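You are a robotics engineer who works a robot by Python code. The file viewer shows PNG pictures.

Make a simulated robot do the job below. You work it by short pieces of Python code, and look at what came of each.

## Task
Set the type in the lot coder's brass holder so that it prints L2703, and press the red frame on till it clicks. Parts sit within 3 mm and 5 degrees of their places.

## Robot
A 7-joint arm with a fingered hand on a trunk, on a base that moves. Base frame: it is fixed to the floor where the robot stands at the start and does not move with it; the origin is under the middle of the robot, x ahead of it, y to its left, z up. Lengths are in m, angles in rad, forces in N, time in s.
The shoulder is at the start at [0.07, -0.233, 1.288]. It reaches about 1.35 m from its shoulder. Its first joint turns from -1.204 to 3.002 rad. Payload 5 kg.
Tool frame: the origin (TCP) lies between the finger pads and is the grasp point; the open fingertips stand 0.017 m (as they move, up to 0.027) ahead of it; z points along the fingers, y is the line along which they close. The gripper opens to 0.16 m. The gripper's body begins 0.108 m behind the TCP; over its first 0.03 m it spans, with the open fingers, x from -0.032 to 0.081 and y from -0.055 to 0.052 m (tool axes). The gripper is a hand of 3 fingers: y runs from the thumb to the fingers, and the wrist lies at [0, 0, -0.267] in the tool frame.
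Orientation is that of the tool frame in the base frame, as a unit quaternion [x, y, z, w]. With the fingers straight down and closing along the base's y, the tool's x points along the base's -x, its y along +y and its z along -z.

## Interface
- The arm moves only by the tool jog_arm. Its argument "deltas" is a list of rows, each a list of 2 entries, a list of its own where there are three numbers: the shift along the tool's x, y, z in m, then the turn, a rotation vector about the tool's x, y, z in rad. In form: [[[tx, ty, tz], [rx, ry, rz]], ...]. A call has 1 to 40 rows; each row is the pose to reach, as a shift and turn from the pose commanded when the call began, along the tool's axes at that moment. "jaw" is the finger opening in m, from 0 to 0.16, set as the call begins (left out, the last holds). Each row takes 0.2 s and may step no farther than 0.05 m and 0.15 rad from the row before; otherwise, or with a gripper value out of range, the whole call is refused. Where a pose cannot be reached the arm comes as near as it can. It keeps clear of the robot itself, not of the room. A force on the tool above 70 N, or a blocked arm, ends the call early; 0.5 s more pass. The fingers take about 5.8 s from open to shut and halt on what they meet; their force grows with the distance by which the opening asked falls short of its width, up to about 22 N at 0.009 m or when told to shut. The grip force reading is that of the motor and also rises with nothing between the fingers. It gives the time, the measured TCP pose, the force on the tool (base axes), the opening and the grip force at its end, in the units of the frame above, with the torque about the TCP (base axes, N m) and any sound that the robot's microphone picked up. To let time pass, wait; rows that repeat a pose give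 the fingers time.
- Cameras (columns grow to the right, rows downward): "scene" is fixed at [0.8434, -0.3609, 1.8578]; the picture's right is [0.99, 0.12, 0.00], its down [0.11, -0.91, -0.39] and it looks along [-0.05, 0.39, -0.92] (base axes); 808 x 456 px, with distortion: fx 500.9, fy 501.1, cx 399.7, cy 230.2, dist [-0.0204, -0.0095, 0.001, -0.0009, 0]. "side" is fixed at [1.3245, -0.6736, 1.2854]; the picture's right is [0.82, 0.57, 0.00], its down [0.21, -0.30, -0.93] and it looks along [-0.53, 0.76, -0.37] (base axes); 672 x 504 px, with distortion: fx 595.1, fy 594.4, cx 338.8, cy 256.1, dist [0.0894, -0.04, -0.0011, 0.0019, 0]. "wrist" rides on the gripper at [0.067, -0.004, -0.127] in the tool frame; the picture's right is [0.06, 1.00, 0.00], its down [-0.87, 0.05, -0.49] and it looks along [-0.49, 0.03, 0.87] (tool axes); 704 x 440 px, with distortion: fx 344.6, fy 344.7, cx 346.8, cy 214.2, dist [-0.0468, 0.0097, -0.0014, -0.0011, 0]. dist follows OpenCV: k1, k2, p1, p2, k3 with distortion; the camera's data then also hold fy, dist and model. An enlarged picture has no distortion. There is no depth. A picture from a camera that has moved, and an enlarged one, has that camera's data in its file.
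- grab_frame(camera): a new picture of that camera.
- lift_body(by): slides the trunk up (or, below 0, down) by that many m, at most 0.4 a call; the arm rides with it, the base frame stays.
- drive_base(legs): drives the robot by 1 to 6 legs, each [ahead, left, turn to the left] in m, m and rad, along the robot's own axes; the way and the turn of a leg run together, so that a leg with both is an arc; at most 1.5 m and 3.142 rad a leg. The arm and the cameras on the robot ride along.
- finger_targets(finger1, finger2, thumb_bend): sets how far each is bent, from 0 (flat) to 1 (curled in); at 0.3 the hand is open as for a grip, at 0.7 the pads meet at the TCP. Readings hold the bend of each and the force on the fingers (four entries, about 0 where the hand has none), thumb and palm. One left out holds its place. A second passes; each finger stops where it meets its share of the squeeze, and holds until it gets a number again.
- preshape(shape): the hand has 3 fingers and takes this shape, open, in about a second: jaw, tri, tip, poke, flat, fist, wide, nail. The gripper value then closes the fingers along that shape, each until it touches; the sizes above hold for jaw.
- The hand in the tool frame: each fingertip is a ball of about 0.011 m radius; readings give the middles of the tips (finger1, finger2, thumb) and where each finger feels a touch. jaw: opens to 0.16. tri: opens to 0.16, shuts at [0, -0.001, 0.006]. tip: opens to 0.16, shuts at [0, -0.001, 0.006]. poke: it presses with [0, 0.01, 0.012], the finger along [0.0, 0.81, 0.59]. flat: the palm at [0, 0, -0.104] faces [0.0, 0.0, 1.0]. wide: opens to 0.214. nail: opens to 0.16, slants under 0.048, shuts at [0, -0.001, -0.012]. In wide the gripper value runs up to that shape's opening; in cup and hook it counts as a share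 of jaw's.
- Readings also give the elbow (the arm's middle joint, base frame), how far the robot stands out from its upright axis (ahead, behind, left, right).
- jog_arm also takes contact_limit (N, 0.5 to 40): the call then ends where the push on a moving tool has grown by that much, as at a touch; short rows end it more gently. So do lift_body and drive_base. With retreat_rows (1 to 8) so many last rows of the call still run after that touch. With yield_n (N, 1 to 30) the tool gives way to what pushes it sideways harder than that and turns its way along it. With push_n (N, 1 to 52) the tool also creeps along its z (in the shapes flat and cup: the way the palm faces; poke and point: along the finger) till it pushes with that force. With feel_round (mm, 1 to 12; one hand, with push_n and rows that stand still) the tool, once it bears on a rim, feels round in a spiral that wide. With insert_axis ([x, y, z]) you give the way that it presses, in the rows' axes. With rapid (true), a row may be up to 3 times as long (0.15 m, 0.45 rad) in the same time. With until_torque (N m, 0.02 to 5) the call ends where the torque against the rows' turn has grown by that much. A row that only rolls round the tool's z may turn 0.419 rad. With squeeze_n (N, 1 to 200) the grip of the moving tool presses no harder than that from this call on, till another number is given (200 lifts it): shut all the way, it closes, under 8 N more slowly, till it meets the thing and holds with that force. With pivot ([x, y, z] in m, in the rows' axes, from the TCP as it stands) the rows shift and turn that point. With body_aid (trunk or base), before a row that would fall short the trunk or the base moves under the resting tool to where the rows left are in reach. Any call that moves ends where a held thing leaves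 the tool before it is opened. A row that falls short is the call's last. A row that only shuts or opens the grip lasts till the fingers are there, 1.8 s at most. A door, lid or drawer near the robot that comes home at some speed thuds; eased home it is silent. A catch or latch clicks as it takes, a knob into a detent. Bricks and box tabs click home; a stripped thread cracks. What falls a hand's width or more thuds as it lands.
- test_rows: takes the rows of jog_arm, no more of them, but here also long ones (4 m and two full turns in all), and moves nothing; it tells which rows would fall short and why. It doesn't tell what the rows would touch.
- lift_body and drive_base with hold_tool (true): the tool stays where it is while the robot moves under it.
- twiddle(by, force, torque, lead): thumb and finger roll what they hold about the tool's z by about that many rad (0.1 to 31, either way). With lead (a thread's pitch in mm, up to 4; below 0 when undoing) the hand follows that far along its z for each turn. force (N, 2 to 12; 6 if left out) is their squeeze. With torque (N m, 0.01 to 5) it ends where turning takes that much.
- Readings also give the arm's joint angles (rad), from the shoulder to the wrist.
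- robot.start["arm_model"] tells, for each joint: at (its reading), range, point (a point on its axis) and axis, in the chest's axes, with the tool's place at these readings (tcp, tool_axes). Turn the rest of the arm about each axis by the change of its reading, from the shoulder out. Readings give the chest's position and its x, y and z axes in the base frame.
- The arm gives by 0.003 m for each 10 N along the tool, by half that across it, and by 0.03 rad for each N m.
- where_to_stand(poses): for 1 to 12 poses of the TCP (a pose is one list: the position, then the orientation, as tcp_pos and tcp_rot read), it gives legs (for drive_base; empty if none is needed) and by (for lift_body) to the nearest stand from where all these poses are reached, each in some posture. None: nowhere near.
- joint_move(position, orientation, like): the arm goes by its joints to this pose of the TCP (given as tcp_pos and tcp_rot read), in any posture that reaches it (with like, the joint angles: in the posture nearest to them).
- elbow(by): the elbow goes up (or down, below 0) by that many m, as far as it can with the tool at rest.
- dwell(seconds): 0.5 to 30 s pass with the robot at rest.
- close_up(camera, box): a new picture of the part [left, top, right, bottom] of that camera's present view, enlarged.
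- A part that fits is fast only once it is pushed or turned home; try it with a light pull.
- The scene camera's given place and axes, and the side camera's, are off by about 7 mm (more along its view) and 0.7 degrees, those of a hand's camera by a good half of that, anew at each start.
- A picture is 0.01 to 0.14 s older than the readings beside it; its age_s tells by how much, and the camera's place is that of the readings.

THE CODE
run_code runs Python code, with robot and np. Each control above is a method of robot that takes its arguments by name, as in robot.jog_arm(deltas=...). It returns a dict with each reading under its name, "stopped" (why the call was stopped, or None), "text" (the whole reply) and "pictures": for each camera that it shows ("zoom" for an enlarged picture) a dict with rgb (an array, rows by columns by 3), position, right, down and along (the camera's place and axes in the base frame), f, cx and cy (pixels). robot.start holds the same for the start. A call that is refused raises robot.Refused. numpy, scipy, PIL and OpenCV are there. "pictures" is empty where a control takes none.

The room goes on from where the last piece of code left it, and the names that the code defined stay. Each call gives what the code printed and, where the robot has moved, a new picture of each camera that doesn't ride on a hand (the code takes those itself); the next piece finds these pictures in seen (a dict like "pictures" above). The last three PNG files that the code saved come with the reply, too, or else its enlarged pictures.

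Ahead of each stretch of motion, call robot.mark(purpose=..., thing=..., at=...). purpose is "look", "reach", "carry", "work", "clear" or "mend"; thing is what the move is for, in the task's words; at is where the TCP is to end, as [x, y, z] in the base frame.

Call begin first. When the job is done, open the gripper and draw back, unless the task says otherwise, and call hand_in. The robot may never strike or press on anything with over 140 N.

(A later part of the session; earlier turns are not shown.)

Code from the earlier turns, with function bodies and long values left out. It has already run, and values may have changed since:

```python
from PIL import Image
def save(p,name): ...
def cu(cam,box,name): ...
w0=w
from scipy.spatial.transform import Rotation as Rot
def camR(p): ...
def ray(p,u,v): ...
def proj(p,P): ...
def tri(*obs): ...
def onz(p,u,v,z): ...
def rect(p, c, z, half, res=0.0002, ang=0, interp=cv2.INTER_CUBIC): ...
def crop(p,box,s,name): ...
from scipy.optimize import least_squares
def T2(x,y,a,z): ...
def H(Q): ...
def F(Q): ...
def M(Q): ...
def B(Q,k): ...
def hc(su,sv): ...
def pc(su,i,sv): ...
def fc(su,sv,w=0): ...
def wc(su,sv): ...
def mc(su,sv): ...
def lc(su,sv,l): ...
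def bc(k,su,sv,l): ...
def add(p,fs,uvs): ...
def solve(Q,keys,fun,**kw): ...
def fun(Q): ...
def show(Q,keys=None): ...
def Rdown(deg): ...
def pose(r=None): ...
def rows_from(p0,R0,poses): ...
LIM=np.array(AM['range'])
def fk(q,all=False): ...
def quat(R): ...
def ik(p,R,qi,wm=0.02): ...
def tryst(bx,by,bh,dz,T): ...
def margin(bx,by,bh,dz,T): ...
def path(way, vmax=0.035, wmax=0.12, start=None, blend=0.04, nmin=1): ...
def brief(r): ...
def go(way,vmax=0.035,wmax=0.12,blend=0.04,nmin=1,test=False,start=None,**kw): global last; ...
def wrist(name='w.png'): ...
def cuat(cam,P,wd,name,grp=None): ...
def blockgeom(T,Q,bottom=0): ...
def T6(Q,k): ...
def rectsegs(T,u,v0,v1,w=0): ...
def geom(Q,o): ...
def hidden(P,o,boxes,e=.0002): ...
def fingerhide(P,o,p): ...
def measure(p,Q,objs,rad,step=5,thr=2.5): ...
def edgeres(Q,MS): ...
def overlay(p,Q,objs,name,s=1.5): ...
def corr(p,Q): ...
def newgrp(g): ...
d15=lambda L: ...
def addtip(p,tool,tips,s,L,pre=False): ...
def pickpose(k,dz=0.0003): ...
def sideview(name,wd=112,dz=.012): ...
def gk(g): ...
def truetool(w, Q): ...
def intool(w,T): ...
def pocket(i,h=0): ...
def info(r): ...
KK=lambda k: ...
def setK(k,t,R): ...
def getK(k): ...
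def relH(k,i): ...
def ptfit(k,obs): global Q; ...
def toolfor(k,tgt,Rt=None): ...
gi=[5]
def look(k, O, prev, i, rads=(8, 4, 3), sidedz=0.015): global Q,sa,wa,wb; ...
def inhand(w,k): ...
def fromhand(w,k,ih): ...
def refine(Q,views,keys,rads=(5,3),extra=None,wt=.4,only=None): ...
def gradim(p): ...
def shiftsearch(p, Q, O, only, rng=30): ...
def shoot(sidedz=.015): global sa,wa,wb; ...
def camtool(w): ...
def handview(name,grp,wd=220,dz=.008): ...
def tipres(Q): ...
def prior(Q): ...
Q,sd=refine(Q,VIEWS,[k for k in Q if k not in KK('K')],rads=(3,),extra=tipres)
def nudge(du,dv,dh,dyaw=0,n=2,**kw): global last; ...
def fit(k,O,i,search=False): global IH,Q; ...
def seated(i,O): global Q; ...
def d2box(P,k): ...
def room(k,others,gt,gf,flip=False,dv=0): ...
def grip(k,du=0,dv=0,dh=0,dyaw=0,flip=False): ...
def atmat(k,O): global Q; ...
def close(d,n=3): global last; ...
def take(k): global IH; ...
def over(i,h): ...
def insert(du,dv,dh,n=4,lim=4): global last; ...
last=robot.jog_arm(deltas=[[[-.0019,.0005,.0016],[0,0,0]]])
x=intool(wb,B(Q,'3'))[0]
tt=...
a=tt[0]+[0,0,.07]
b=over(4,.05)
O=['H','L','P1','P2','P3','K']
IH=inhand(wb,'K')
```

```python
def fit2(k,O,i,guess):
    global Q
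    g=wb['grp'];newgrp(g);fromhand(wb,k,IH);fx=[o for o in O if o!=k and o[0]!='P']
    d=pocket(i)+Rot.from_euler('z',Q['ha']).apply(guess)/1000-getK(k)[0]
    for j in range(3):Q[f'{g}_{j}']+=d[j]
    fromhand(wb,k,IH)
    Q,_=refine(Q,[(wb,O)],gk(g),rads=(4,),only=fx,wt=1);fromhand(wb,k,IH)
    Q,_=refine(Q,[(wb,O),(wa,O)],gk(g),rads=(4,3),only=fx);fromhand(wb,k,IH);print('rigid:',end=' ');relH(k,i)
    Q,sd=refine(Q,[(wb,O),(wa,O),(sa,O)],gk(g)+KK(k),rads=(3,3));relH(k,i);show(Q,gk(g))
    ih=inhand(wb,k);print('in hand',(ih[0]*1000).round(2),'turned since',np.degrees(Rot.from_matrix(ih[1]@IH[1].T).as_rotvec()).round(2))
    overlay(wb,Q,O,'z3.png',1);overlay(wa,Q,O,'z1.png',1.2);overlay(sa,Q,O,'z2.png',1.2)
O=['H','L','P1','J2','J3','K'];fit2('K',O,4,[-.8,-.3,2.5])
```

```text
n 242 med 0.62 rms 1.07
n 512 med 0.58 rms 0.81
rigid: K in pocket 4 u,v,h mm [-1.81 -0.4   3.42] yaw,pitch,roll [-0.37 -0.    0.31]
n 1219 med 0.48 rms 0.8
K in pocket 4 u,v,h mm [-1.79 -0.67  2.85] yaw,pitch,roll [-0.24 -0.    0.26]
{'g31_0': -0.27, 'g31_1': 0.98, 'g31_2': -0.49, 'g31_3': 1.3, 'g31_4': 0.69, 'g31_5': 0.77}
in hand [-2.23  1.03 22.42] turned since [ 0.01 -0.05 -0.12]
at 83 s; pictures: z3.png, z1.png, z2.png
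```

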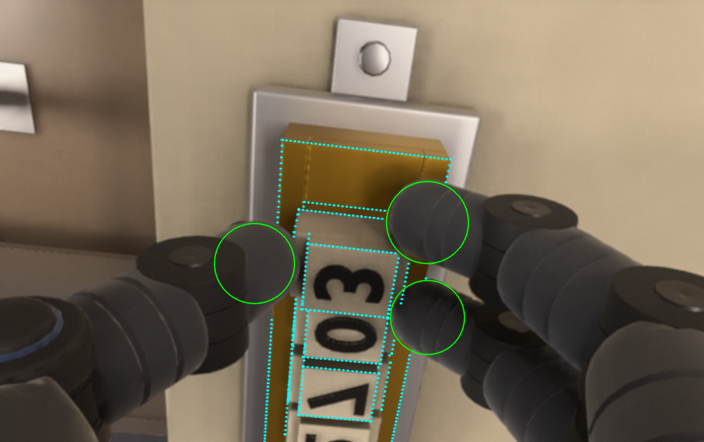

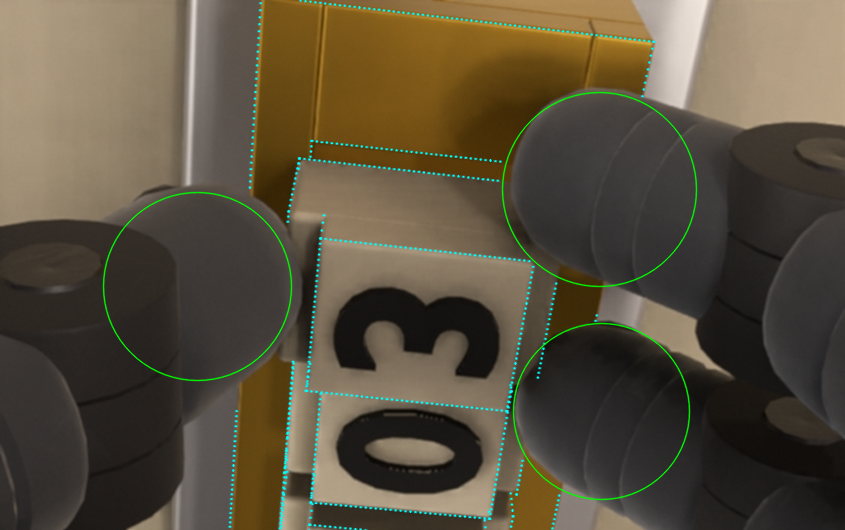

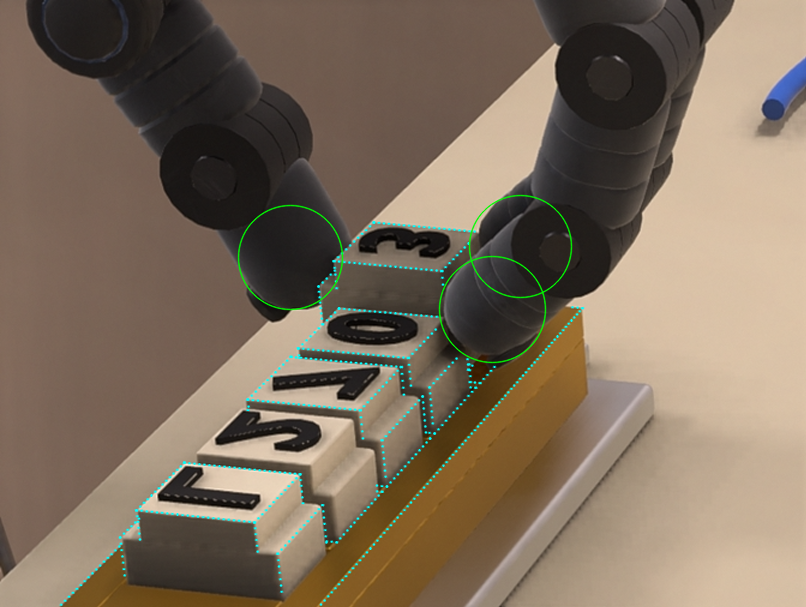

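```python
nudge(1.4,.5,-1.6,.2,n=2)
shoot();fit2('K',O,4,[-.2,0,1.4])
t,R=getK('K');e=Rot.from_euler('z',-Q['ha']).apply(t-pocket(4))*1000
if abs(e[0])<.65 and abs(e[1])<.8:
    insert(-e[0]*.7,-e[1]*.7,-e[2]-3.8)
    shoot();fit2('K',O,4,[0,0,-3.3])
```

```text
stop None | tcp [ 0.6822 -0.12    0.9139] yaw 27.99 z [-0.0027 -0.0007 -1.    ] | F [-0.5, 0.2, -0.3] T [0.04, 0.0, -0.02] | open 0.0245 grip 5.8
  tips [[0.0149, 0.0211, 0.0061], [-0.015, 0.0252, 0.0068], [0.0004, -0.0243, 0.0052]] ff [1.8, 5.1, 0.0, 0.0, 6.2, 0.0] q [0.272, 1.916, -0.592, 2.374, -1.127, 0.019, 2.55]
['touch: [[0.0073, 0.018, 0.0074], [-0.0127, 0.0157, 0.0076], [-0.0008, -0.0146, 0.0056]]']
n 262 med 0.49 rms 1.05
n 515 med 0.57 rms 0.75
rigid: K in pocket 4 u,v,h mm [-0.82 -0.16  1.87] yaw,pitch,roll [0.14 0.17 0.3 ]
n 1239 med 0.44 rms 0.81
K in pocket 4 u,v,h mm [-0.79 -0.2   1.71] yaw,pitch,roll [0.41 0.11 0.24]
{'g32_0': 0.13, 'g32_1': 0.31, 'g32_2': -0.13, 'g32_3': 0.76, 'g32_4': -0.01, 'g32_5': 0.86}
in hand [-2.18  1.06 22.3 ] turned since [-0.05 -0.07 -0.26]
at 83 s; pictures: scene, side, z3.png, z1.png, z2.png
```

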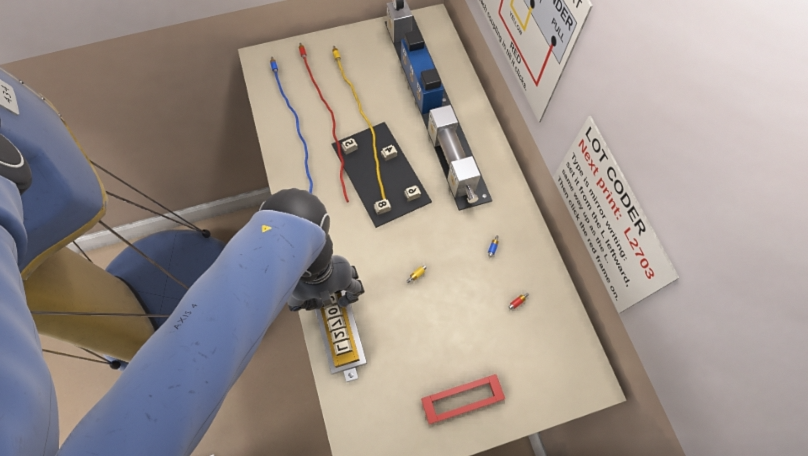

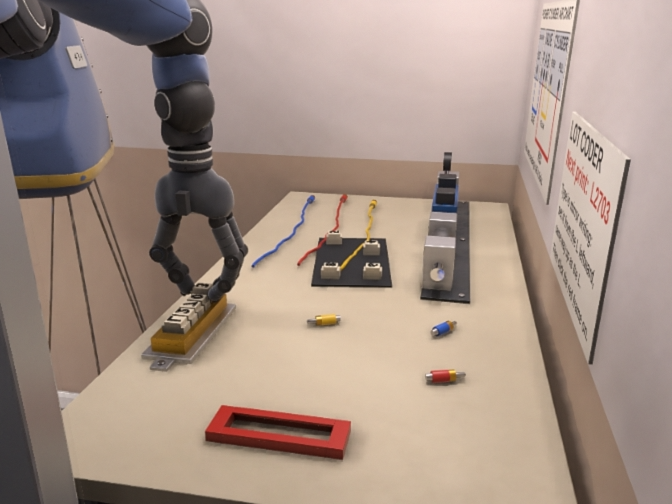

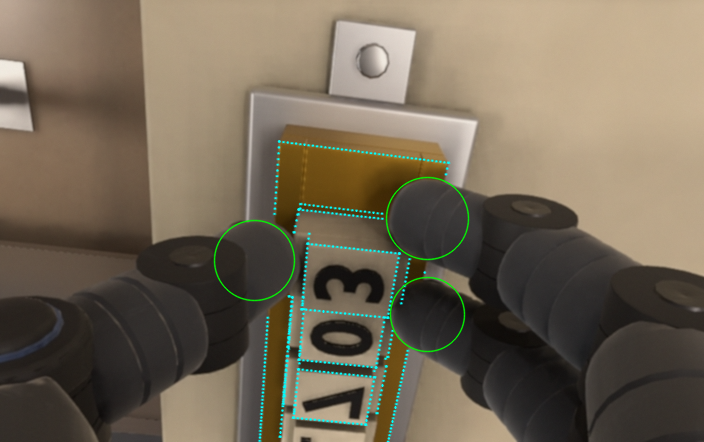

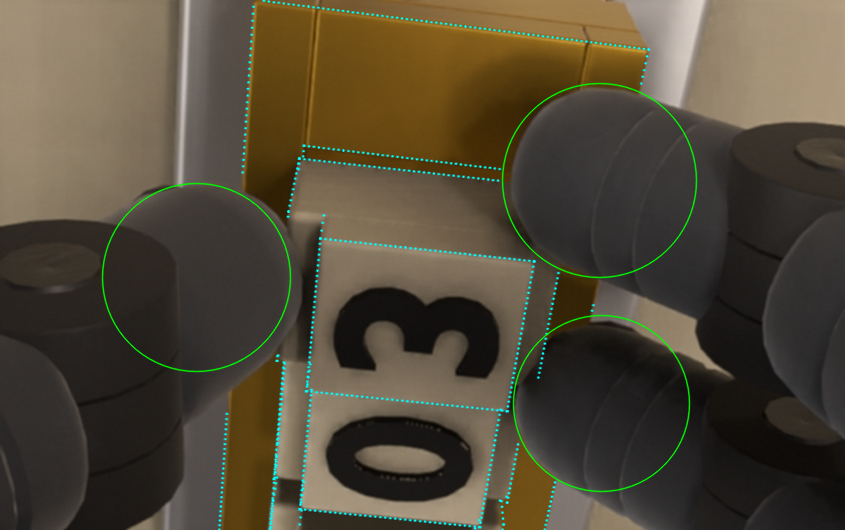

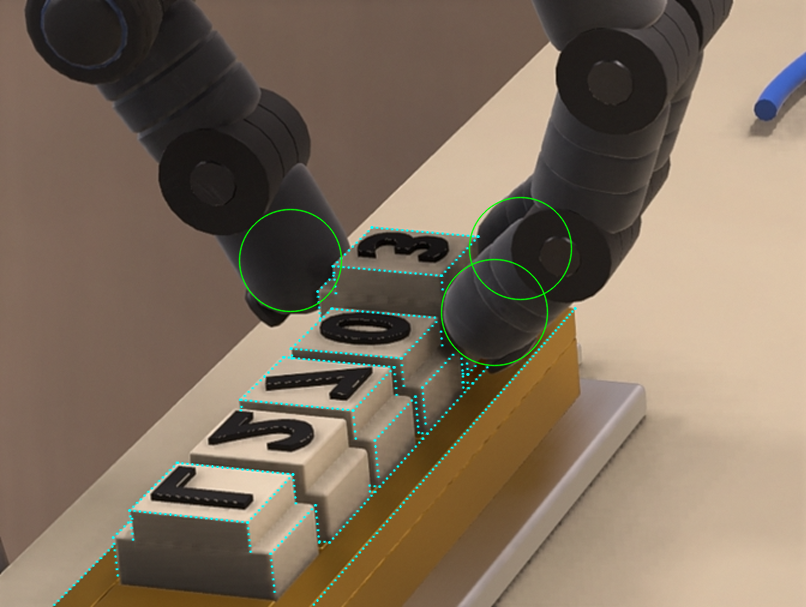

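```python
insert(.6,.15,-5.7)
shoot();fit2('K',O,4,[0,0,-3.3])
```

```text
stop None | tcp [ 0.6835 -0.1205  0.9085] yaw 27.99 z [ 0.  0. -1.] | F [0.0, -0.5, 0.4] T [-0.02, -0.01, -0.02] | open 0.0245 grip 5.6
  tips [[0.0149, 0.0211, 0.0061], [-0.015, 0.0252, 0.0068], [0.0004, -0.0243, 0.0052]] ff [1.9, 5.2, 0.1, 0.1, 6.2, 0.1] q [0.269, 1.908, -0.595, 2.368, -1.126, 0.009, 2.545]
['touch: [[0.0065, 0.0182, 0.0072], [-0.0124, 0.0157, 0.0072], [-0.0011, -0.0152, 0.0063]]']
n 286 med 0.53 rms 1.05
n 549 med 0.35 rms 0.8
rigid: K in pocket 4 u,v,h mm [ 0.31  0.06 -3.57] yaw,pitch,roll [0.17 0.15 0.32]
n 1214 med 0.37 rms 0.84
K in pocket 4 u,v,h mm [ 0.28 -0.24 -3.69] yaw,pitch,roll [ 0.1   0.4  -0.22]
{'g33_0': 0.36, 'g33_1': 1.19, 'g33_2': -1.33, 'g33_3': 2.33, 'g33_4': 0.43, 'g33_5': 0.97}
in hand [-2.34  0.98 22.16] turned since [ 0.29 -0.54  0.08]
at 85 s; pictures: scene, side, z3.png, z1.png, z2.png
```

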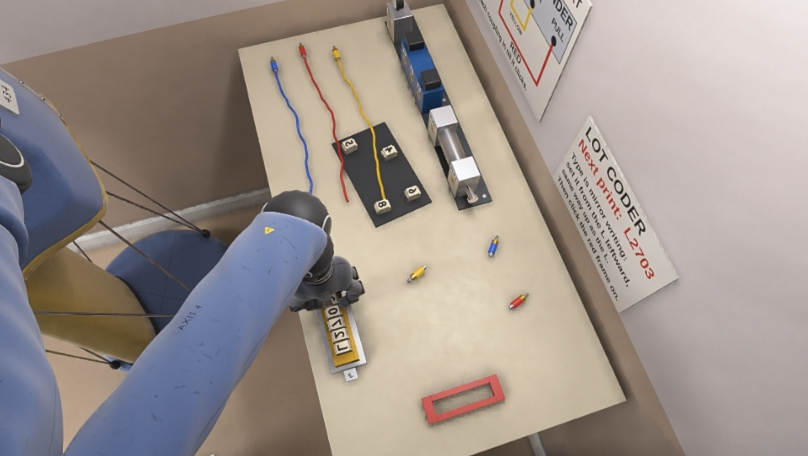

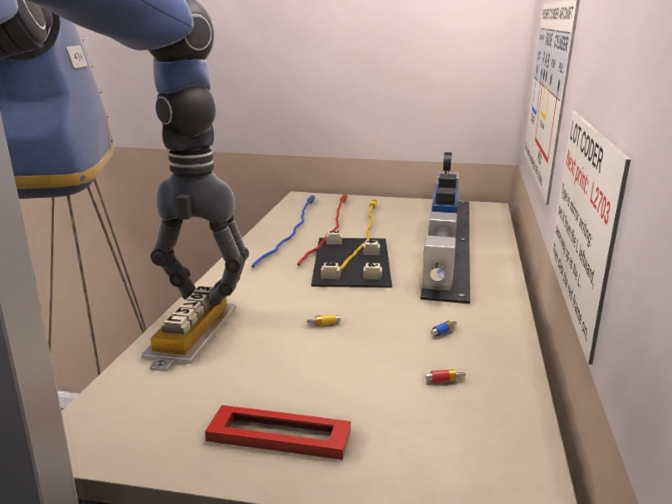

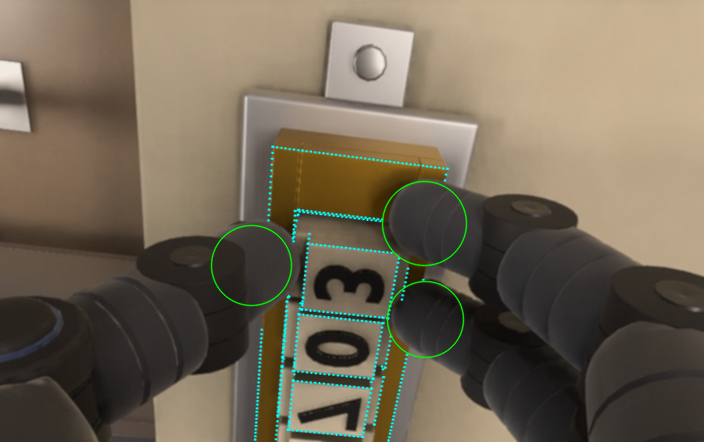

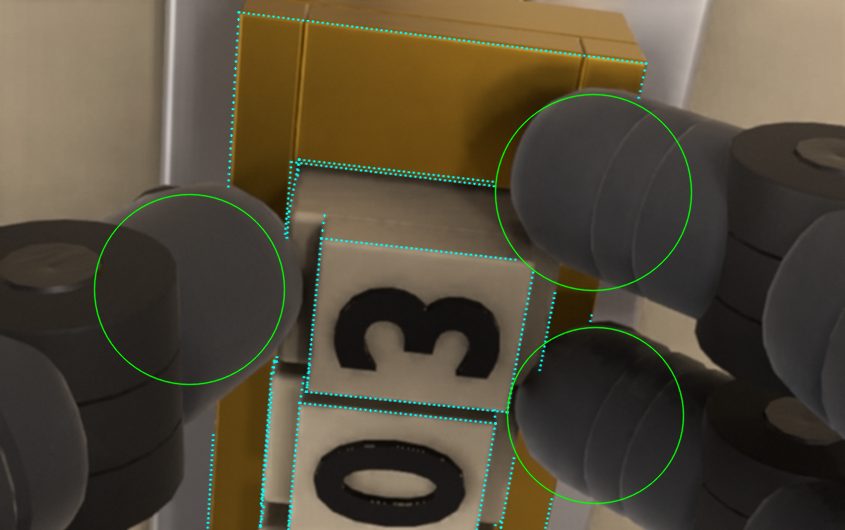

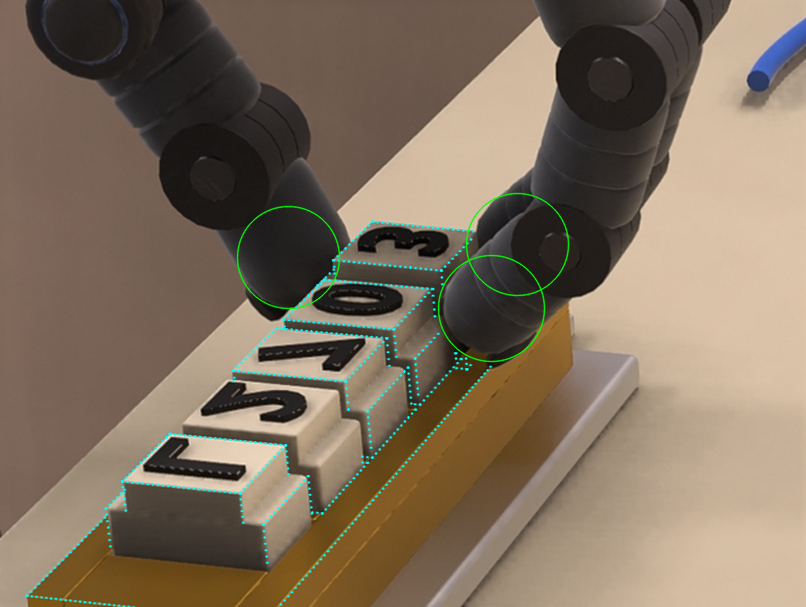

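```python
robot.mark(purpose='clear',thing='type 3',at=pocket(4,.06).tolist())
last=robot.jog_arm(deltas=[[[0,0,0],[0,0,0]]],jaw=0.038);brief(last);info(last)
seated(4,['H','L','P1','J2','J3'])
assert Q['J4z']-Q['hz']<-.0055
p,R=pose()
go([(p+[0,0,.045],R)],vmax=.02,jaw=.062)
wq=wrist();print(last['elbow'])
Image.fromarray(np.vstack([w0['rgb'],wq['rgb']])).resize((1056,1320),Image.BICUBIC).save('w.png')
```

```text
stop None | tcp [ 0.6834 -0.1206  0.9086] yaw 27.99 z [ 0.  0. -1.] | F [-0.9, 0.8, 1.2] T [0.04, 0.0, -0.02] | open 0.0387 grip 0.2
  tips [[0.0147, 0.029, 0.0061], [-0.0146, 0.0285, 0.0058], [0.0001, -0.0312, 0.0048]] ff [0.0, 0.0, 0.0, 0.0, 0.0, 0.1] q [0.269, 1.908, -0.595, 2.368, -1.126, 0.009, 2.545]
['mean force: [-0.01, -0.01, 0.28]']
n 158 med 0.58 rms 1.09
n 1357 med 0.35 rms 0.8
J4 in pocket 4 u,v,h mm [ 0.31 -0.11 -6.43] yaw,pitch,roll [-1.22 -0.2  -0.58]
stop None | tcp [ 0.6843 -0.1196  0.9532] yaw 27.99 z [ 0.  0. -1.] | F [0.1, -0.5, -0.6] T [-0.03, -0.02, -0.02] | open 0.0619 grip 0.1
  tips [[0.0152, 0.041, 0.0058], [-0.0148, 0.0412, 0.0054], [0.0, -0.0432, 0.0048]] ff [0.1, 0.0, 0.0, 0.1, 0.0, 0.1] q [0.307, 1.969, -0.552, 2.388, -1.147, 0.098, 2.559]
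[0.5777, -0.4945, 1.4882]
at 87 s; pictures: scene, side, z1.png, z2.png, w.png
```

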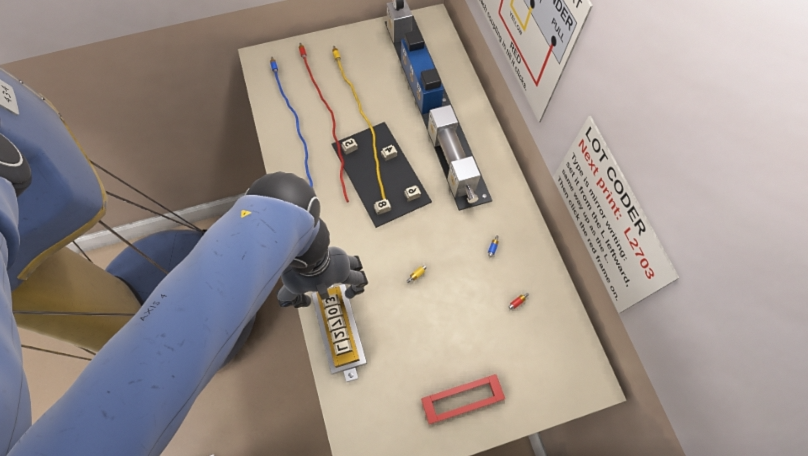

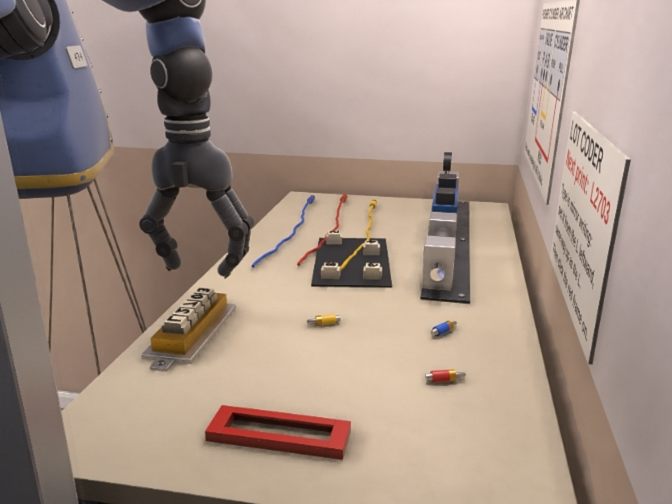

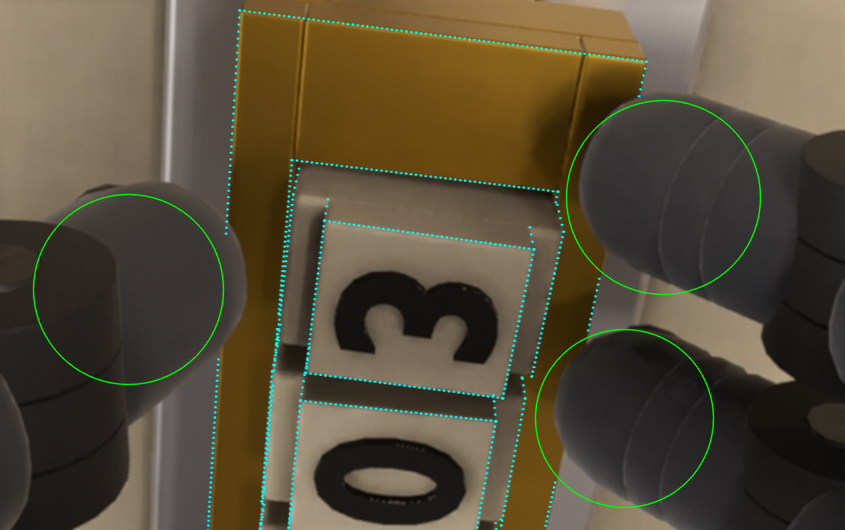

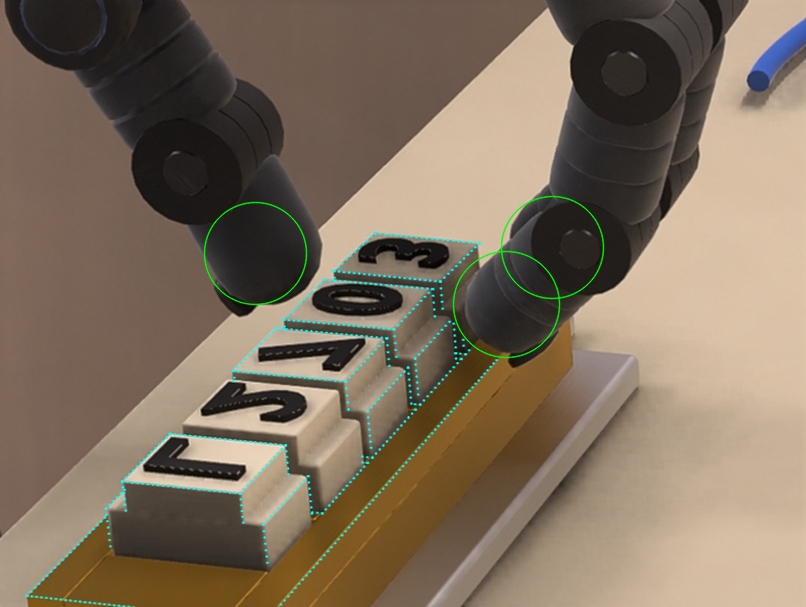

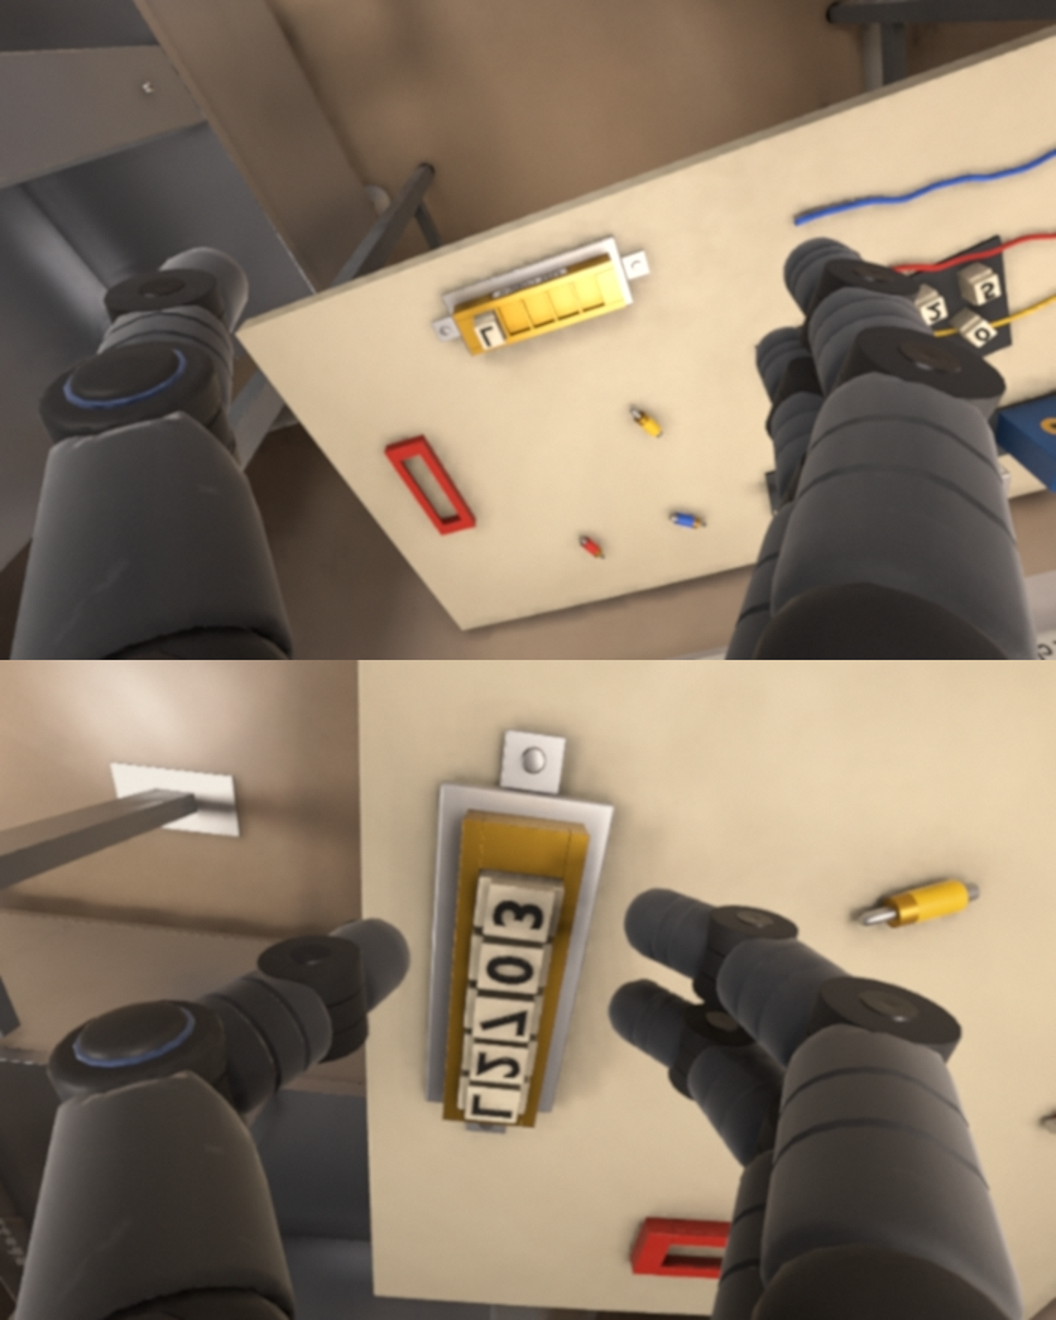

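```python
cq=corr(wq,Q);c0=corr(w0,Q);sd_=corr(dict(seen['side'],cam='side'),Q)
print('post foot',onz(cq,190/1.5,143/1.5,0),[onz(cq,0,212/1.5,z) for z in(.3,.5,.6)])
print('cab foot',[onz(c0,u/1.5,v/1.5,0) for u,v in[(135,5),(210,125),(315,290)]],[onz(cq,u/1.5,v/1.5,0) for u,v in[(5,400),(365,435)]])
print('light foot',onz(c0,378/1.5,195/1.5,0),'leg',onz(c0,425/1.5,170/1.5,0))
def xy(a,b):
    (o1,d1),(o2,d2)=a,b;t=np.linalg.solve(np.c_[d1[:2],-d2[:2]],(o2-o1)[:2]);return o1+t[0]*d1,o2+t[1]*d2
for uv in[(245/1.5,468/1.5),(235/1.5,400/1.5)]:print(xy(ray(c0,*uv),ray(sd_,45,330)))
print([ray(sd_,*uv)[1] for uv in[(0,85),(45,330),(75,500)]])
Rb=Rot.from_euler('z',.807).as_matrix();c=np.array(last['chest position'])
def ikn(p,R,q):
    def f(x):
        P,RR=fk(x);return np.r_[(P-Rb.T@(p-c))*10,Rot.from_matrix(RR@(Rb.T@R).T).as_rotvec()*3,.02*(x-q)]
    return least_squares(f,q,bounds=(LIM[:,0],LIM[:,1])).x
q=np.array(last['joint angles']);p,R=pose();pf=F(Q)(0,0,.006)
for f in np.linspace(0,1,6):
    q=ikn(p+(pf-p)*f,Rdown(28+86*f),q);print(q.round(2),Rb@fk(q,True)[2][3]+c)
```

```text
post foot [ 0.1805 -0.574   0.    ] [array([ 0.069 , -0.6993,  0.3   ]), array([ 0.2163, -0.5369,  0.5   ]), array([ 0.29  , -0.4557,  0.6   ])]
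cab foot [array([ 0.4722, -1.0381,  0.    ]), array([ 0.7198, -0.9251,  0.    ]), array([ 1.1518, -0.7257,  0.    ])] [array([-0.0935, -1.5224,  0.    ]), array([ 0.7989, -1.1102,  0.    ])]
light foot [ 0.8707 -0.5289  0.    ] leg [ 0.8006 -0.4073  0.    ]
(array([ 0.9318, -0.4794,  0.8814]), array([ 0.9318, -0.4794,  1.0762]))
(array([ 0.7076, -0.3709,  1.0343]), array([ 0.7076, -0.3709,  0.957 ]))
[array([-0.8929,  0.4406, -0.0925]), array([-0.8119,  0.393 , -0.4317]), array([-0.6936,  0.333 , -0.6388])]
[ 0.3   1.95 -0.55  2.37 -1.15  0.1   2.55] [ 0.5798 -0.4974  1.4837]
[ 0.28  1.97 -0.63  2.24 -1.09  0.12  2.1 ] [ 0.5778 -0.4959  1.4901]
[ 0.24  1.97 -0.65  2.1  -1.04  0.15  1.68] [ 0.5842 -0.4901  1.4895]
[ 0.16  1.96 -0.64  1.95 -1.01  0.19  1.27] [ 0.5968 -0.4806  1.4835]
[ 0.06  1.94 -0.6   1.79 -0.98  0.25  0.86] [ 0.6144 -0.4669  1.4734]
[-0.11  1.92 -0.51  1.63 -0.94  0.32  0.47] [ 0.6367 -0.4459  1.4625]
at 87 s; pictures: none, as the robot has not moved
```

```python
def fgrip(dh=0,du=0,dv=0):return F(Q)(du/1000,dv/1000,-Q['fh']+.0188+dh/1000),Rdown(np.degrees(Q['fa'])+180)
robot.mark(purpose='reach',thing='red frame',at=fgrip()[0].tolist())
go([fgrip(68),fgrip(35)],blend=.025,wmax=.13);print(last['elbow'])
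def atframe():
    global Q,wa,wb,sa
    gi[0]+=1;g=f'g{gi[0]}';newgrp(g);wb=handview('z3.png',g,560,.03);sa=sideview('z2.png',190,.02)
    d=shiftsearch(wb,Q,['F'],['F'],10);Q[g+'_0']-=d[0];Q[g+'_1']-=d[1]
    Q,_=refine(Q,[(wb,['F'])],gk(g),rads=(4,3));show(Q,gk(g))
    t,R=truetool(wb,Q);print('tool in frame',(Rot.from_euler('z',-Q['fa']).apply(t-fgrip()[0])*1000).round(2),np.degrees(Rot.from_matrix(R@fgrip()[1].T).as_rotvec()))
    overlay(wb,Q,['F'],'z3.png',1.3);overlay(sa,Q,['F'],'z2.png',1.3);return t,R
tt=atframe()
```

```text
stop None | tcp [ 0.9628 -0.2689  0.9166] yaw 114.13 z [ 0.  0. -1.] | F [0.2, 0.0, -0.2] T [-0.01, -0.06, -0.03] | open 0.0619 grip 0.1
  tips [[0.0152, 0.041, 0.0058], [-0.0148, 0.0412, 0.0054], [0.0, -0.0432, 0.0048]] ff [0.0, 0.0, 0.0, 0.1, 0.0, 0.0] q [-0.012, 1.969, -0.541, 1.665, -0.984, 0.342, 0.476]
[0.6191, -0.4509, 1.4839]
n 287 med 0.31 rms 0.4
{'g35_0': 0.33, 'g35_1': 1.07, 'g35_2': -0.24, 'g35_3': 1.1, 'g35_4': -0.23, 'g35_5': 0.22}
tool in frame [-0.81 -0.17 37.19] [ 0.028   0.1542 -0.0389]
at 91 s; pictures: scene, side, z3.png, z2.png
```

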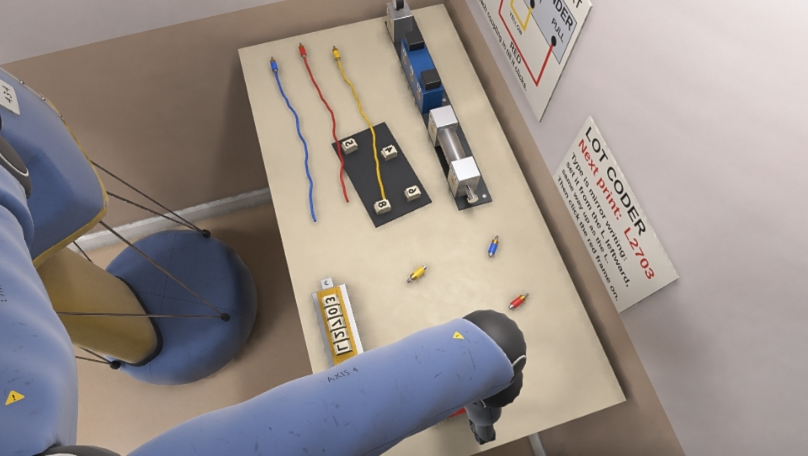

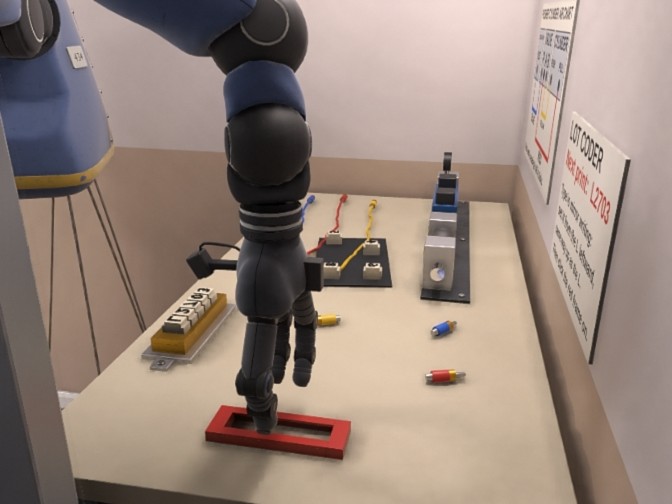

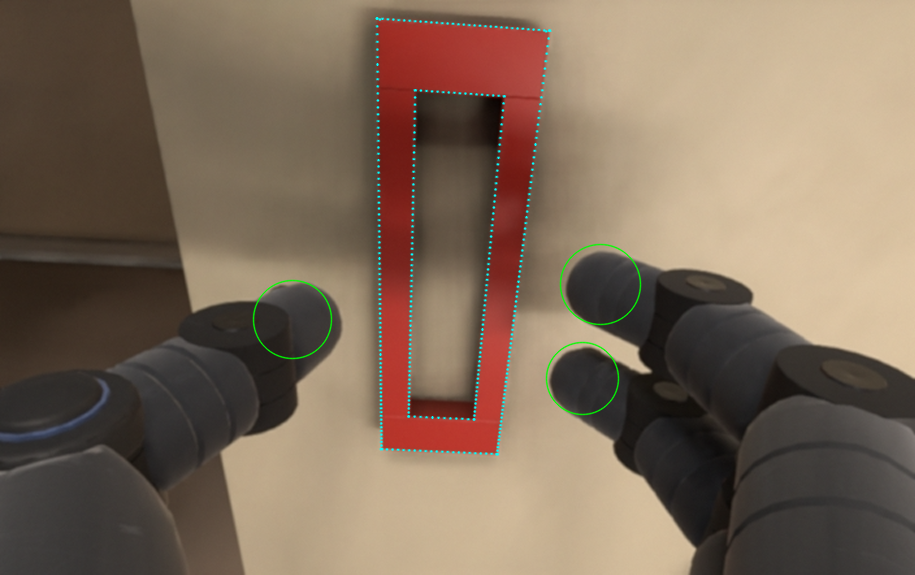

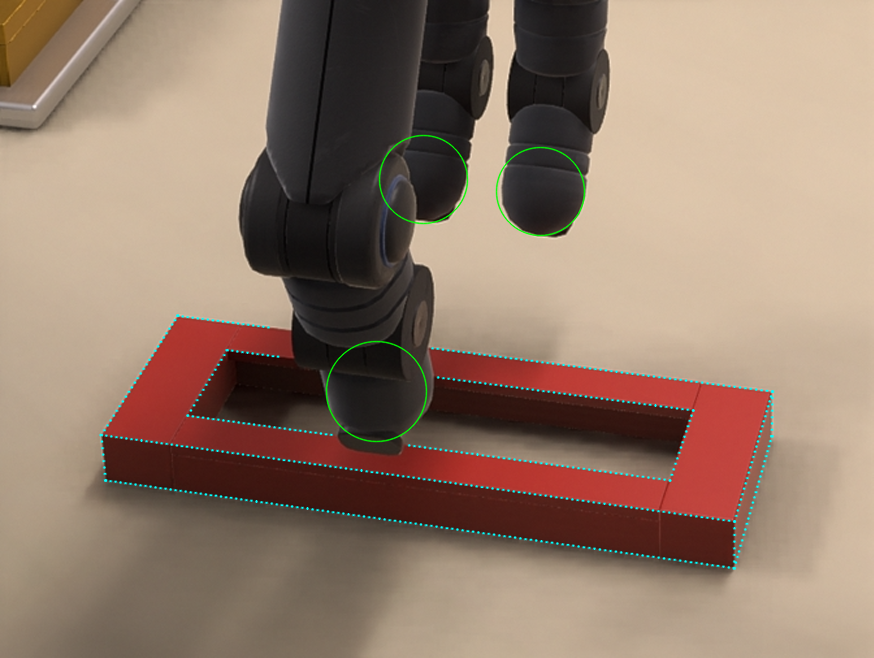

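```python
go([fgrip(-.6,.5,0)],vmax=.006,start=tt,contact_limit=3);info(last)
tt=atframe()
```

```text
stop None | tcp [ 0.9641 -0.2709  0.8791] yaw 114.13 z [ 0.0039  0.0008 -1.    ] | F [0.7, 0.7, 1.0] T [0.05, -0.01, -0.01] | open 0.062 grip 0.2
  tips [[0.0152, 0.041, 0.0058], [-0.0148, 0.0412, 0.0054], [0.0, -0.0432, 0.0048]] ff [0.0, 0.2, 0.0, 0.0, 0.1, 0.0] q [-0.038, 1.922, -0.541, 1.651, -0.962, 0.297, 0.473]
[]
n 319 med 0.31 rms 0.48
{'g36_0': -0.57, 'g36_1': 0.15, 'g36_2': 0.61, 'g36_3': 0.22, 'g36_4': 0.01, 'g36_5': -0.2}
tool in frame [ 0.74  0.45 -0.92] [ 0.1506 -0.2029 -0.0462]
at 93 s; pictures: scene, side, z3.png, z2.png
```

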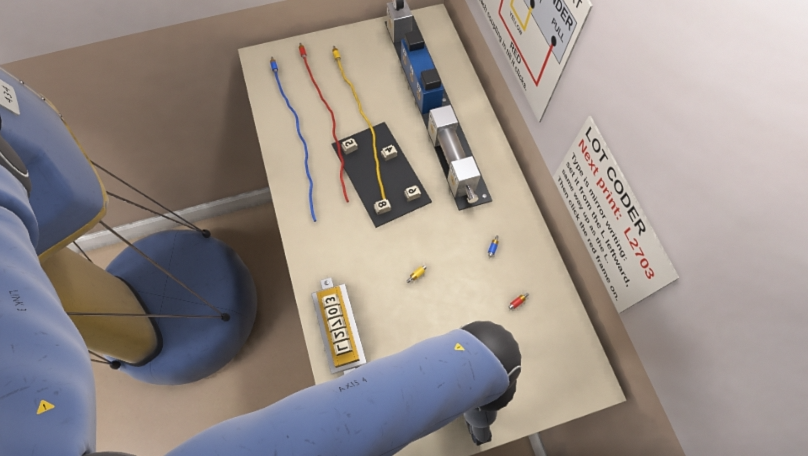

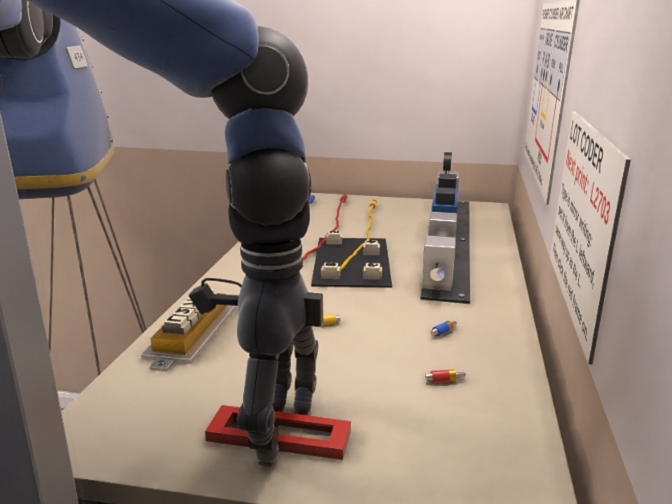

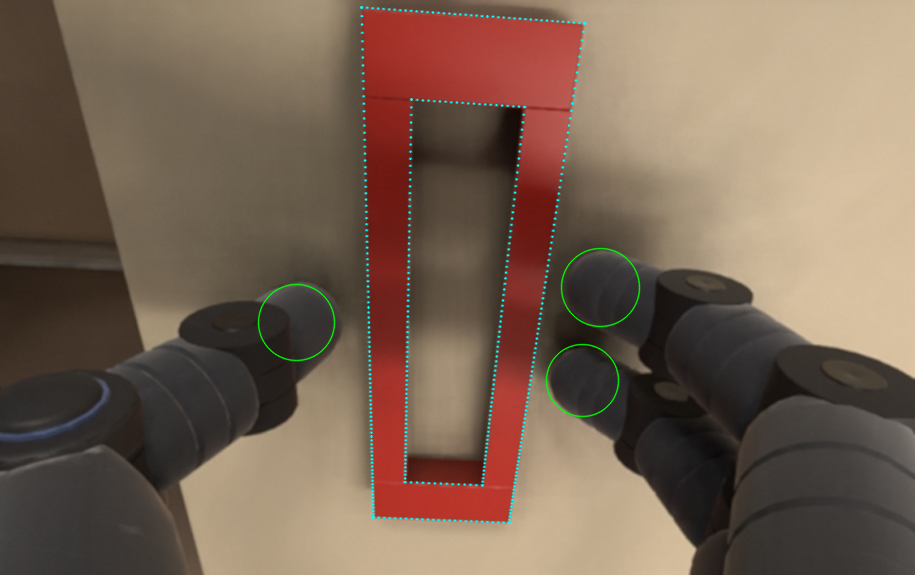

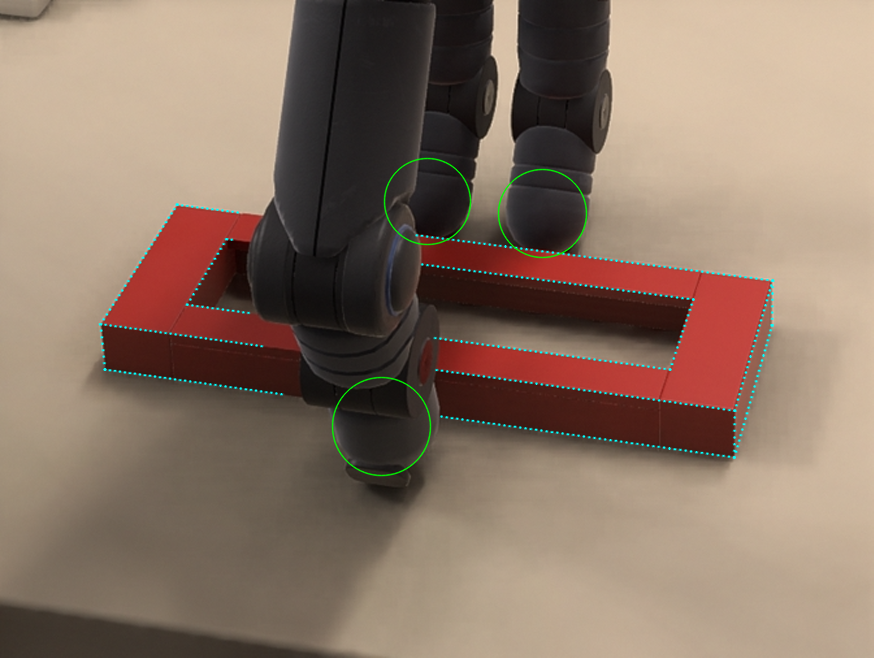

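```python
last=robot.jog_arm(deltas=[[[0,0,0],[0,0,0]]]*3,jaw=0,squeeze_n=14);brief(last);info(last)
tt=atframe()
zc=cuat('scene',pocket(2,.016),150,'zc.png')
im=rect(corr(zc,Q),pocket(2),Q['hz']+.0165,(.085,.032),.00017,Q['ha'])
Image.fromarray(np.vstack([im,im[:,::-1]])).save('r.png')
```

```text
stop None | tcp [ 0.9639 -0.2709  0.8788] yaw 114.13 z [ 0.0039  0.0008 -1.    ] | F [0.4, 0.3, 0.9] T [0.0, 0.0, 0.02] | open 0.0445 grip 13.5
  tips [[0.0152, 0.0332, 0.0053], [-0.0156, 0.0332, 0.0056], [-0.0001, -0.0324, 0.0035]] ff [7.0, 5.8, 0.1, 0.0, 12.0, 0.0] q [-0.038, 1.922, -0.541, 1.651, -0.962, 0.297, 0.473]
['mean force: [-0.16, 0.52, 0.68]', 'touch: [[0.0167, 0.0245, 0.007], [-0.0153, 0.0235, 0.0062], [0.0006, -0.0237, 0.0048]]']
n 299 med 0.31 rms 0.49
{'g37_0': -0.74, 'g37_1': 0.37, 'g37_2': 0.55, 'g37_3': 0.52, 'g37_4': 0.11, 'g37_5': 0.17}
tool in frame [ 0.3  0.2 -1.2] [ 0.1363 -0.1885 -0.0387]
at 95 s; pictures: scene, side, z2.png, zc.png, r.png
```

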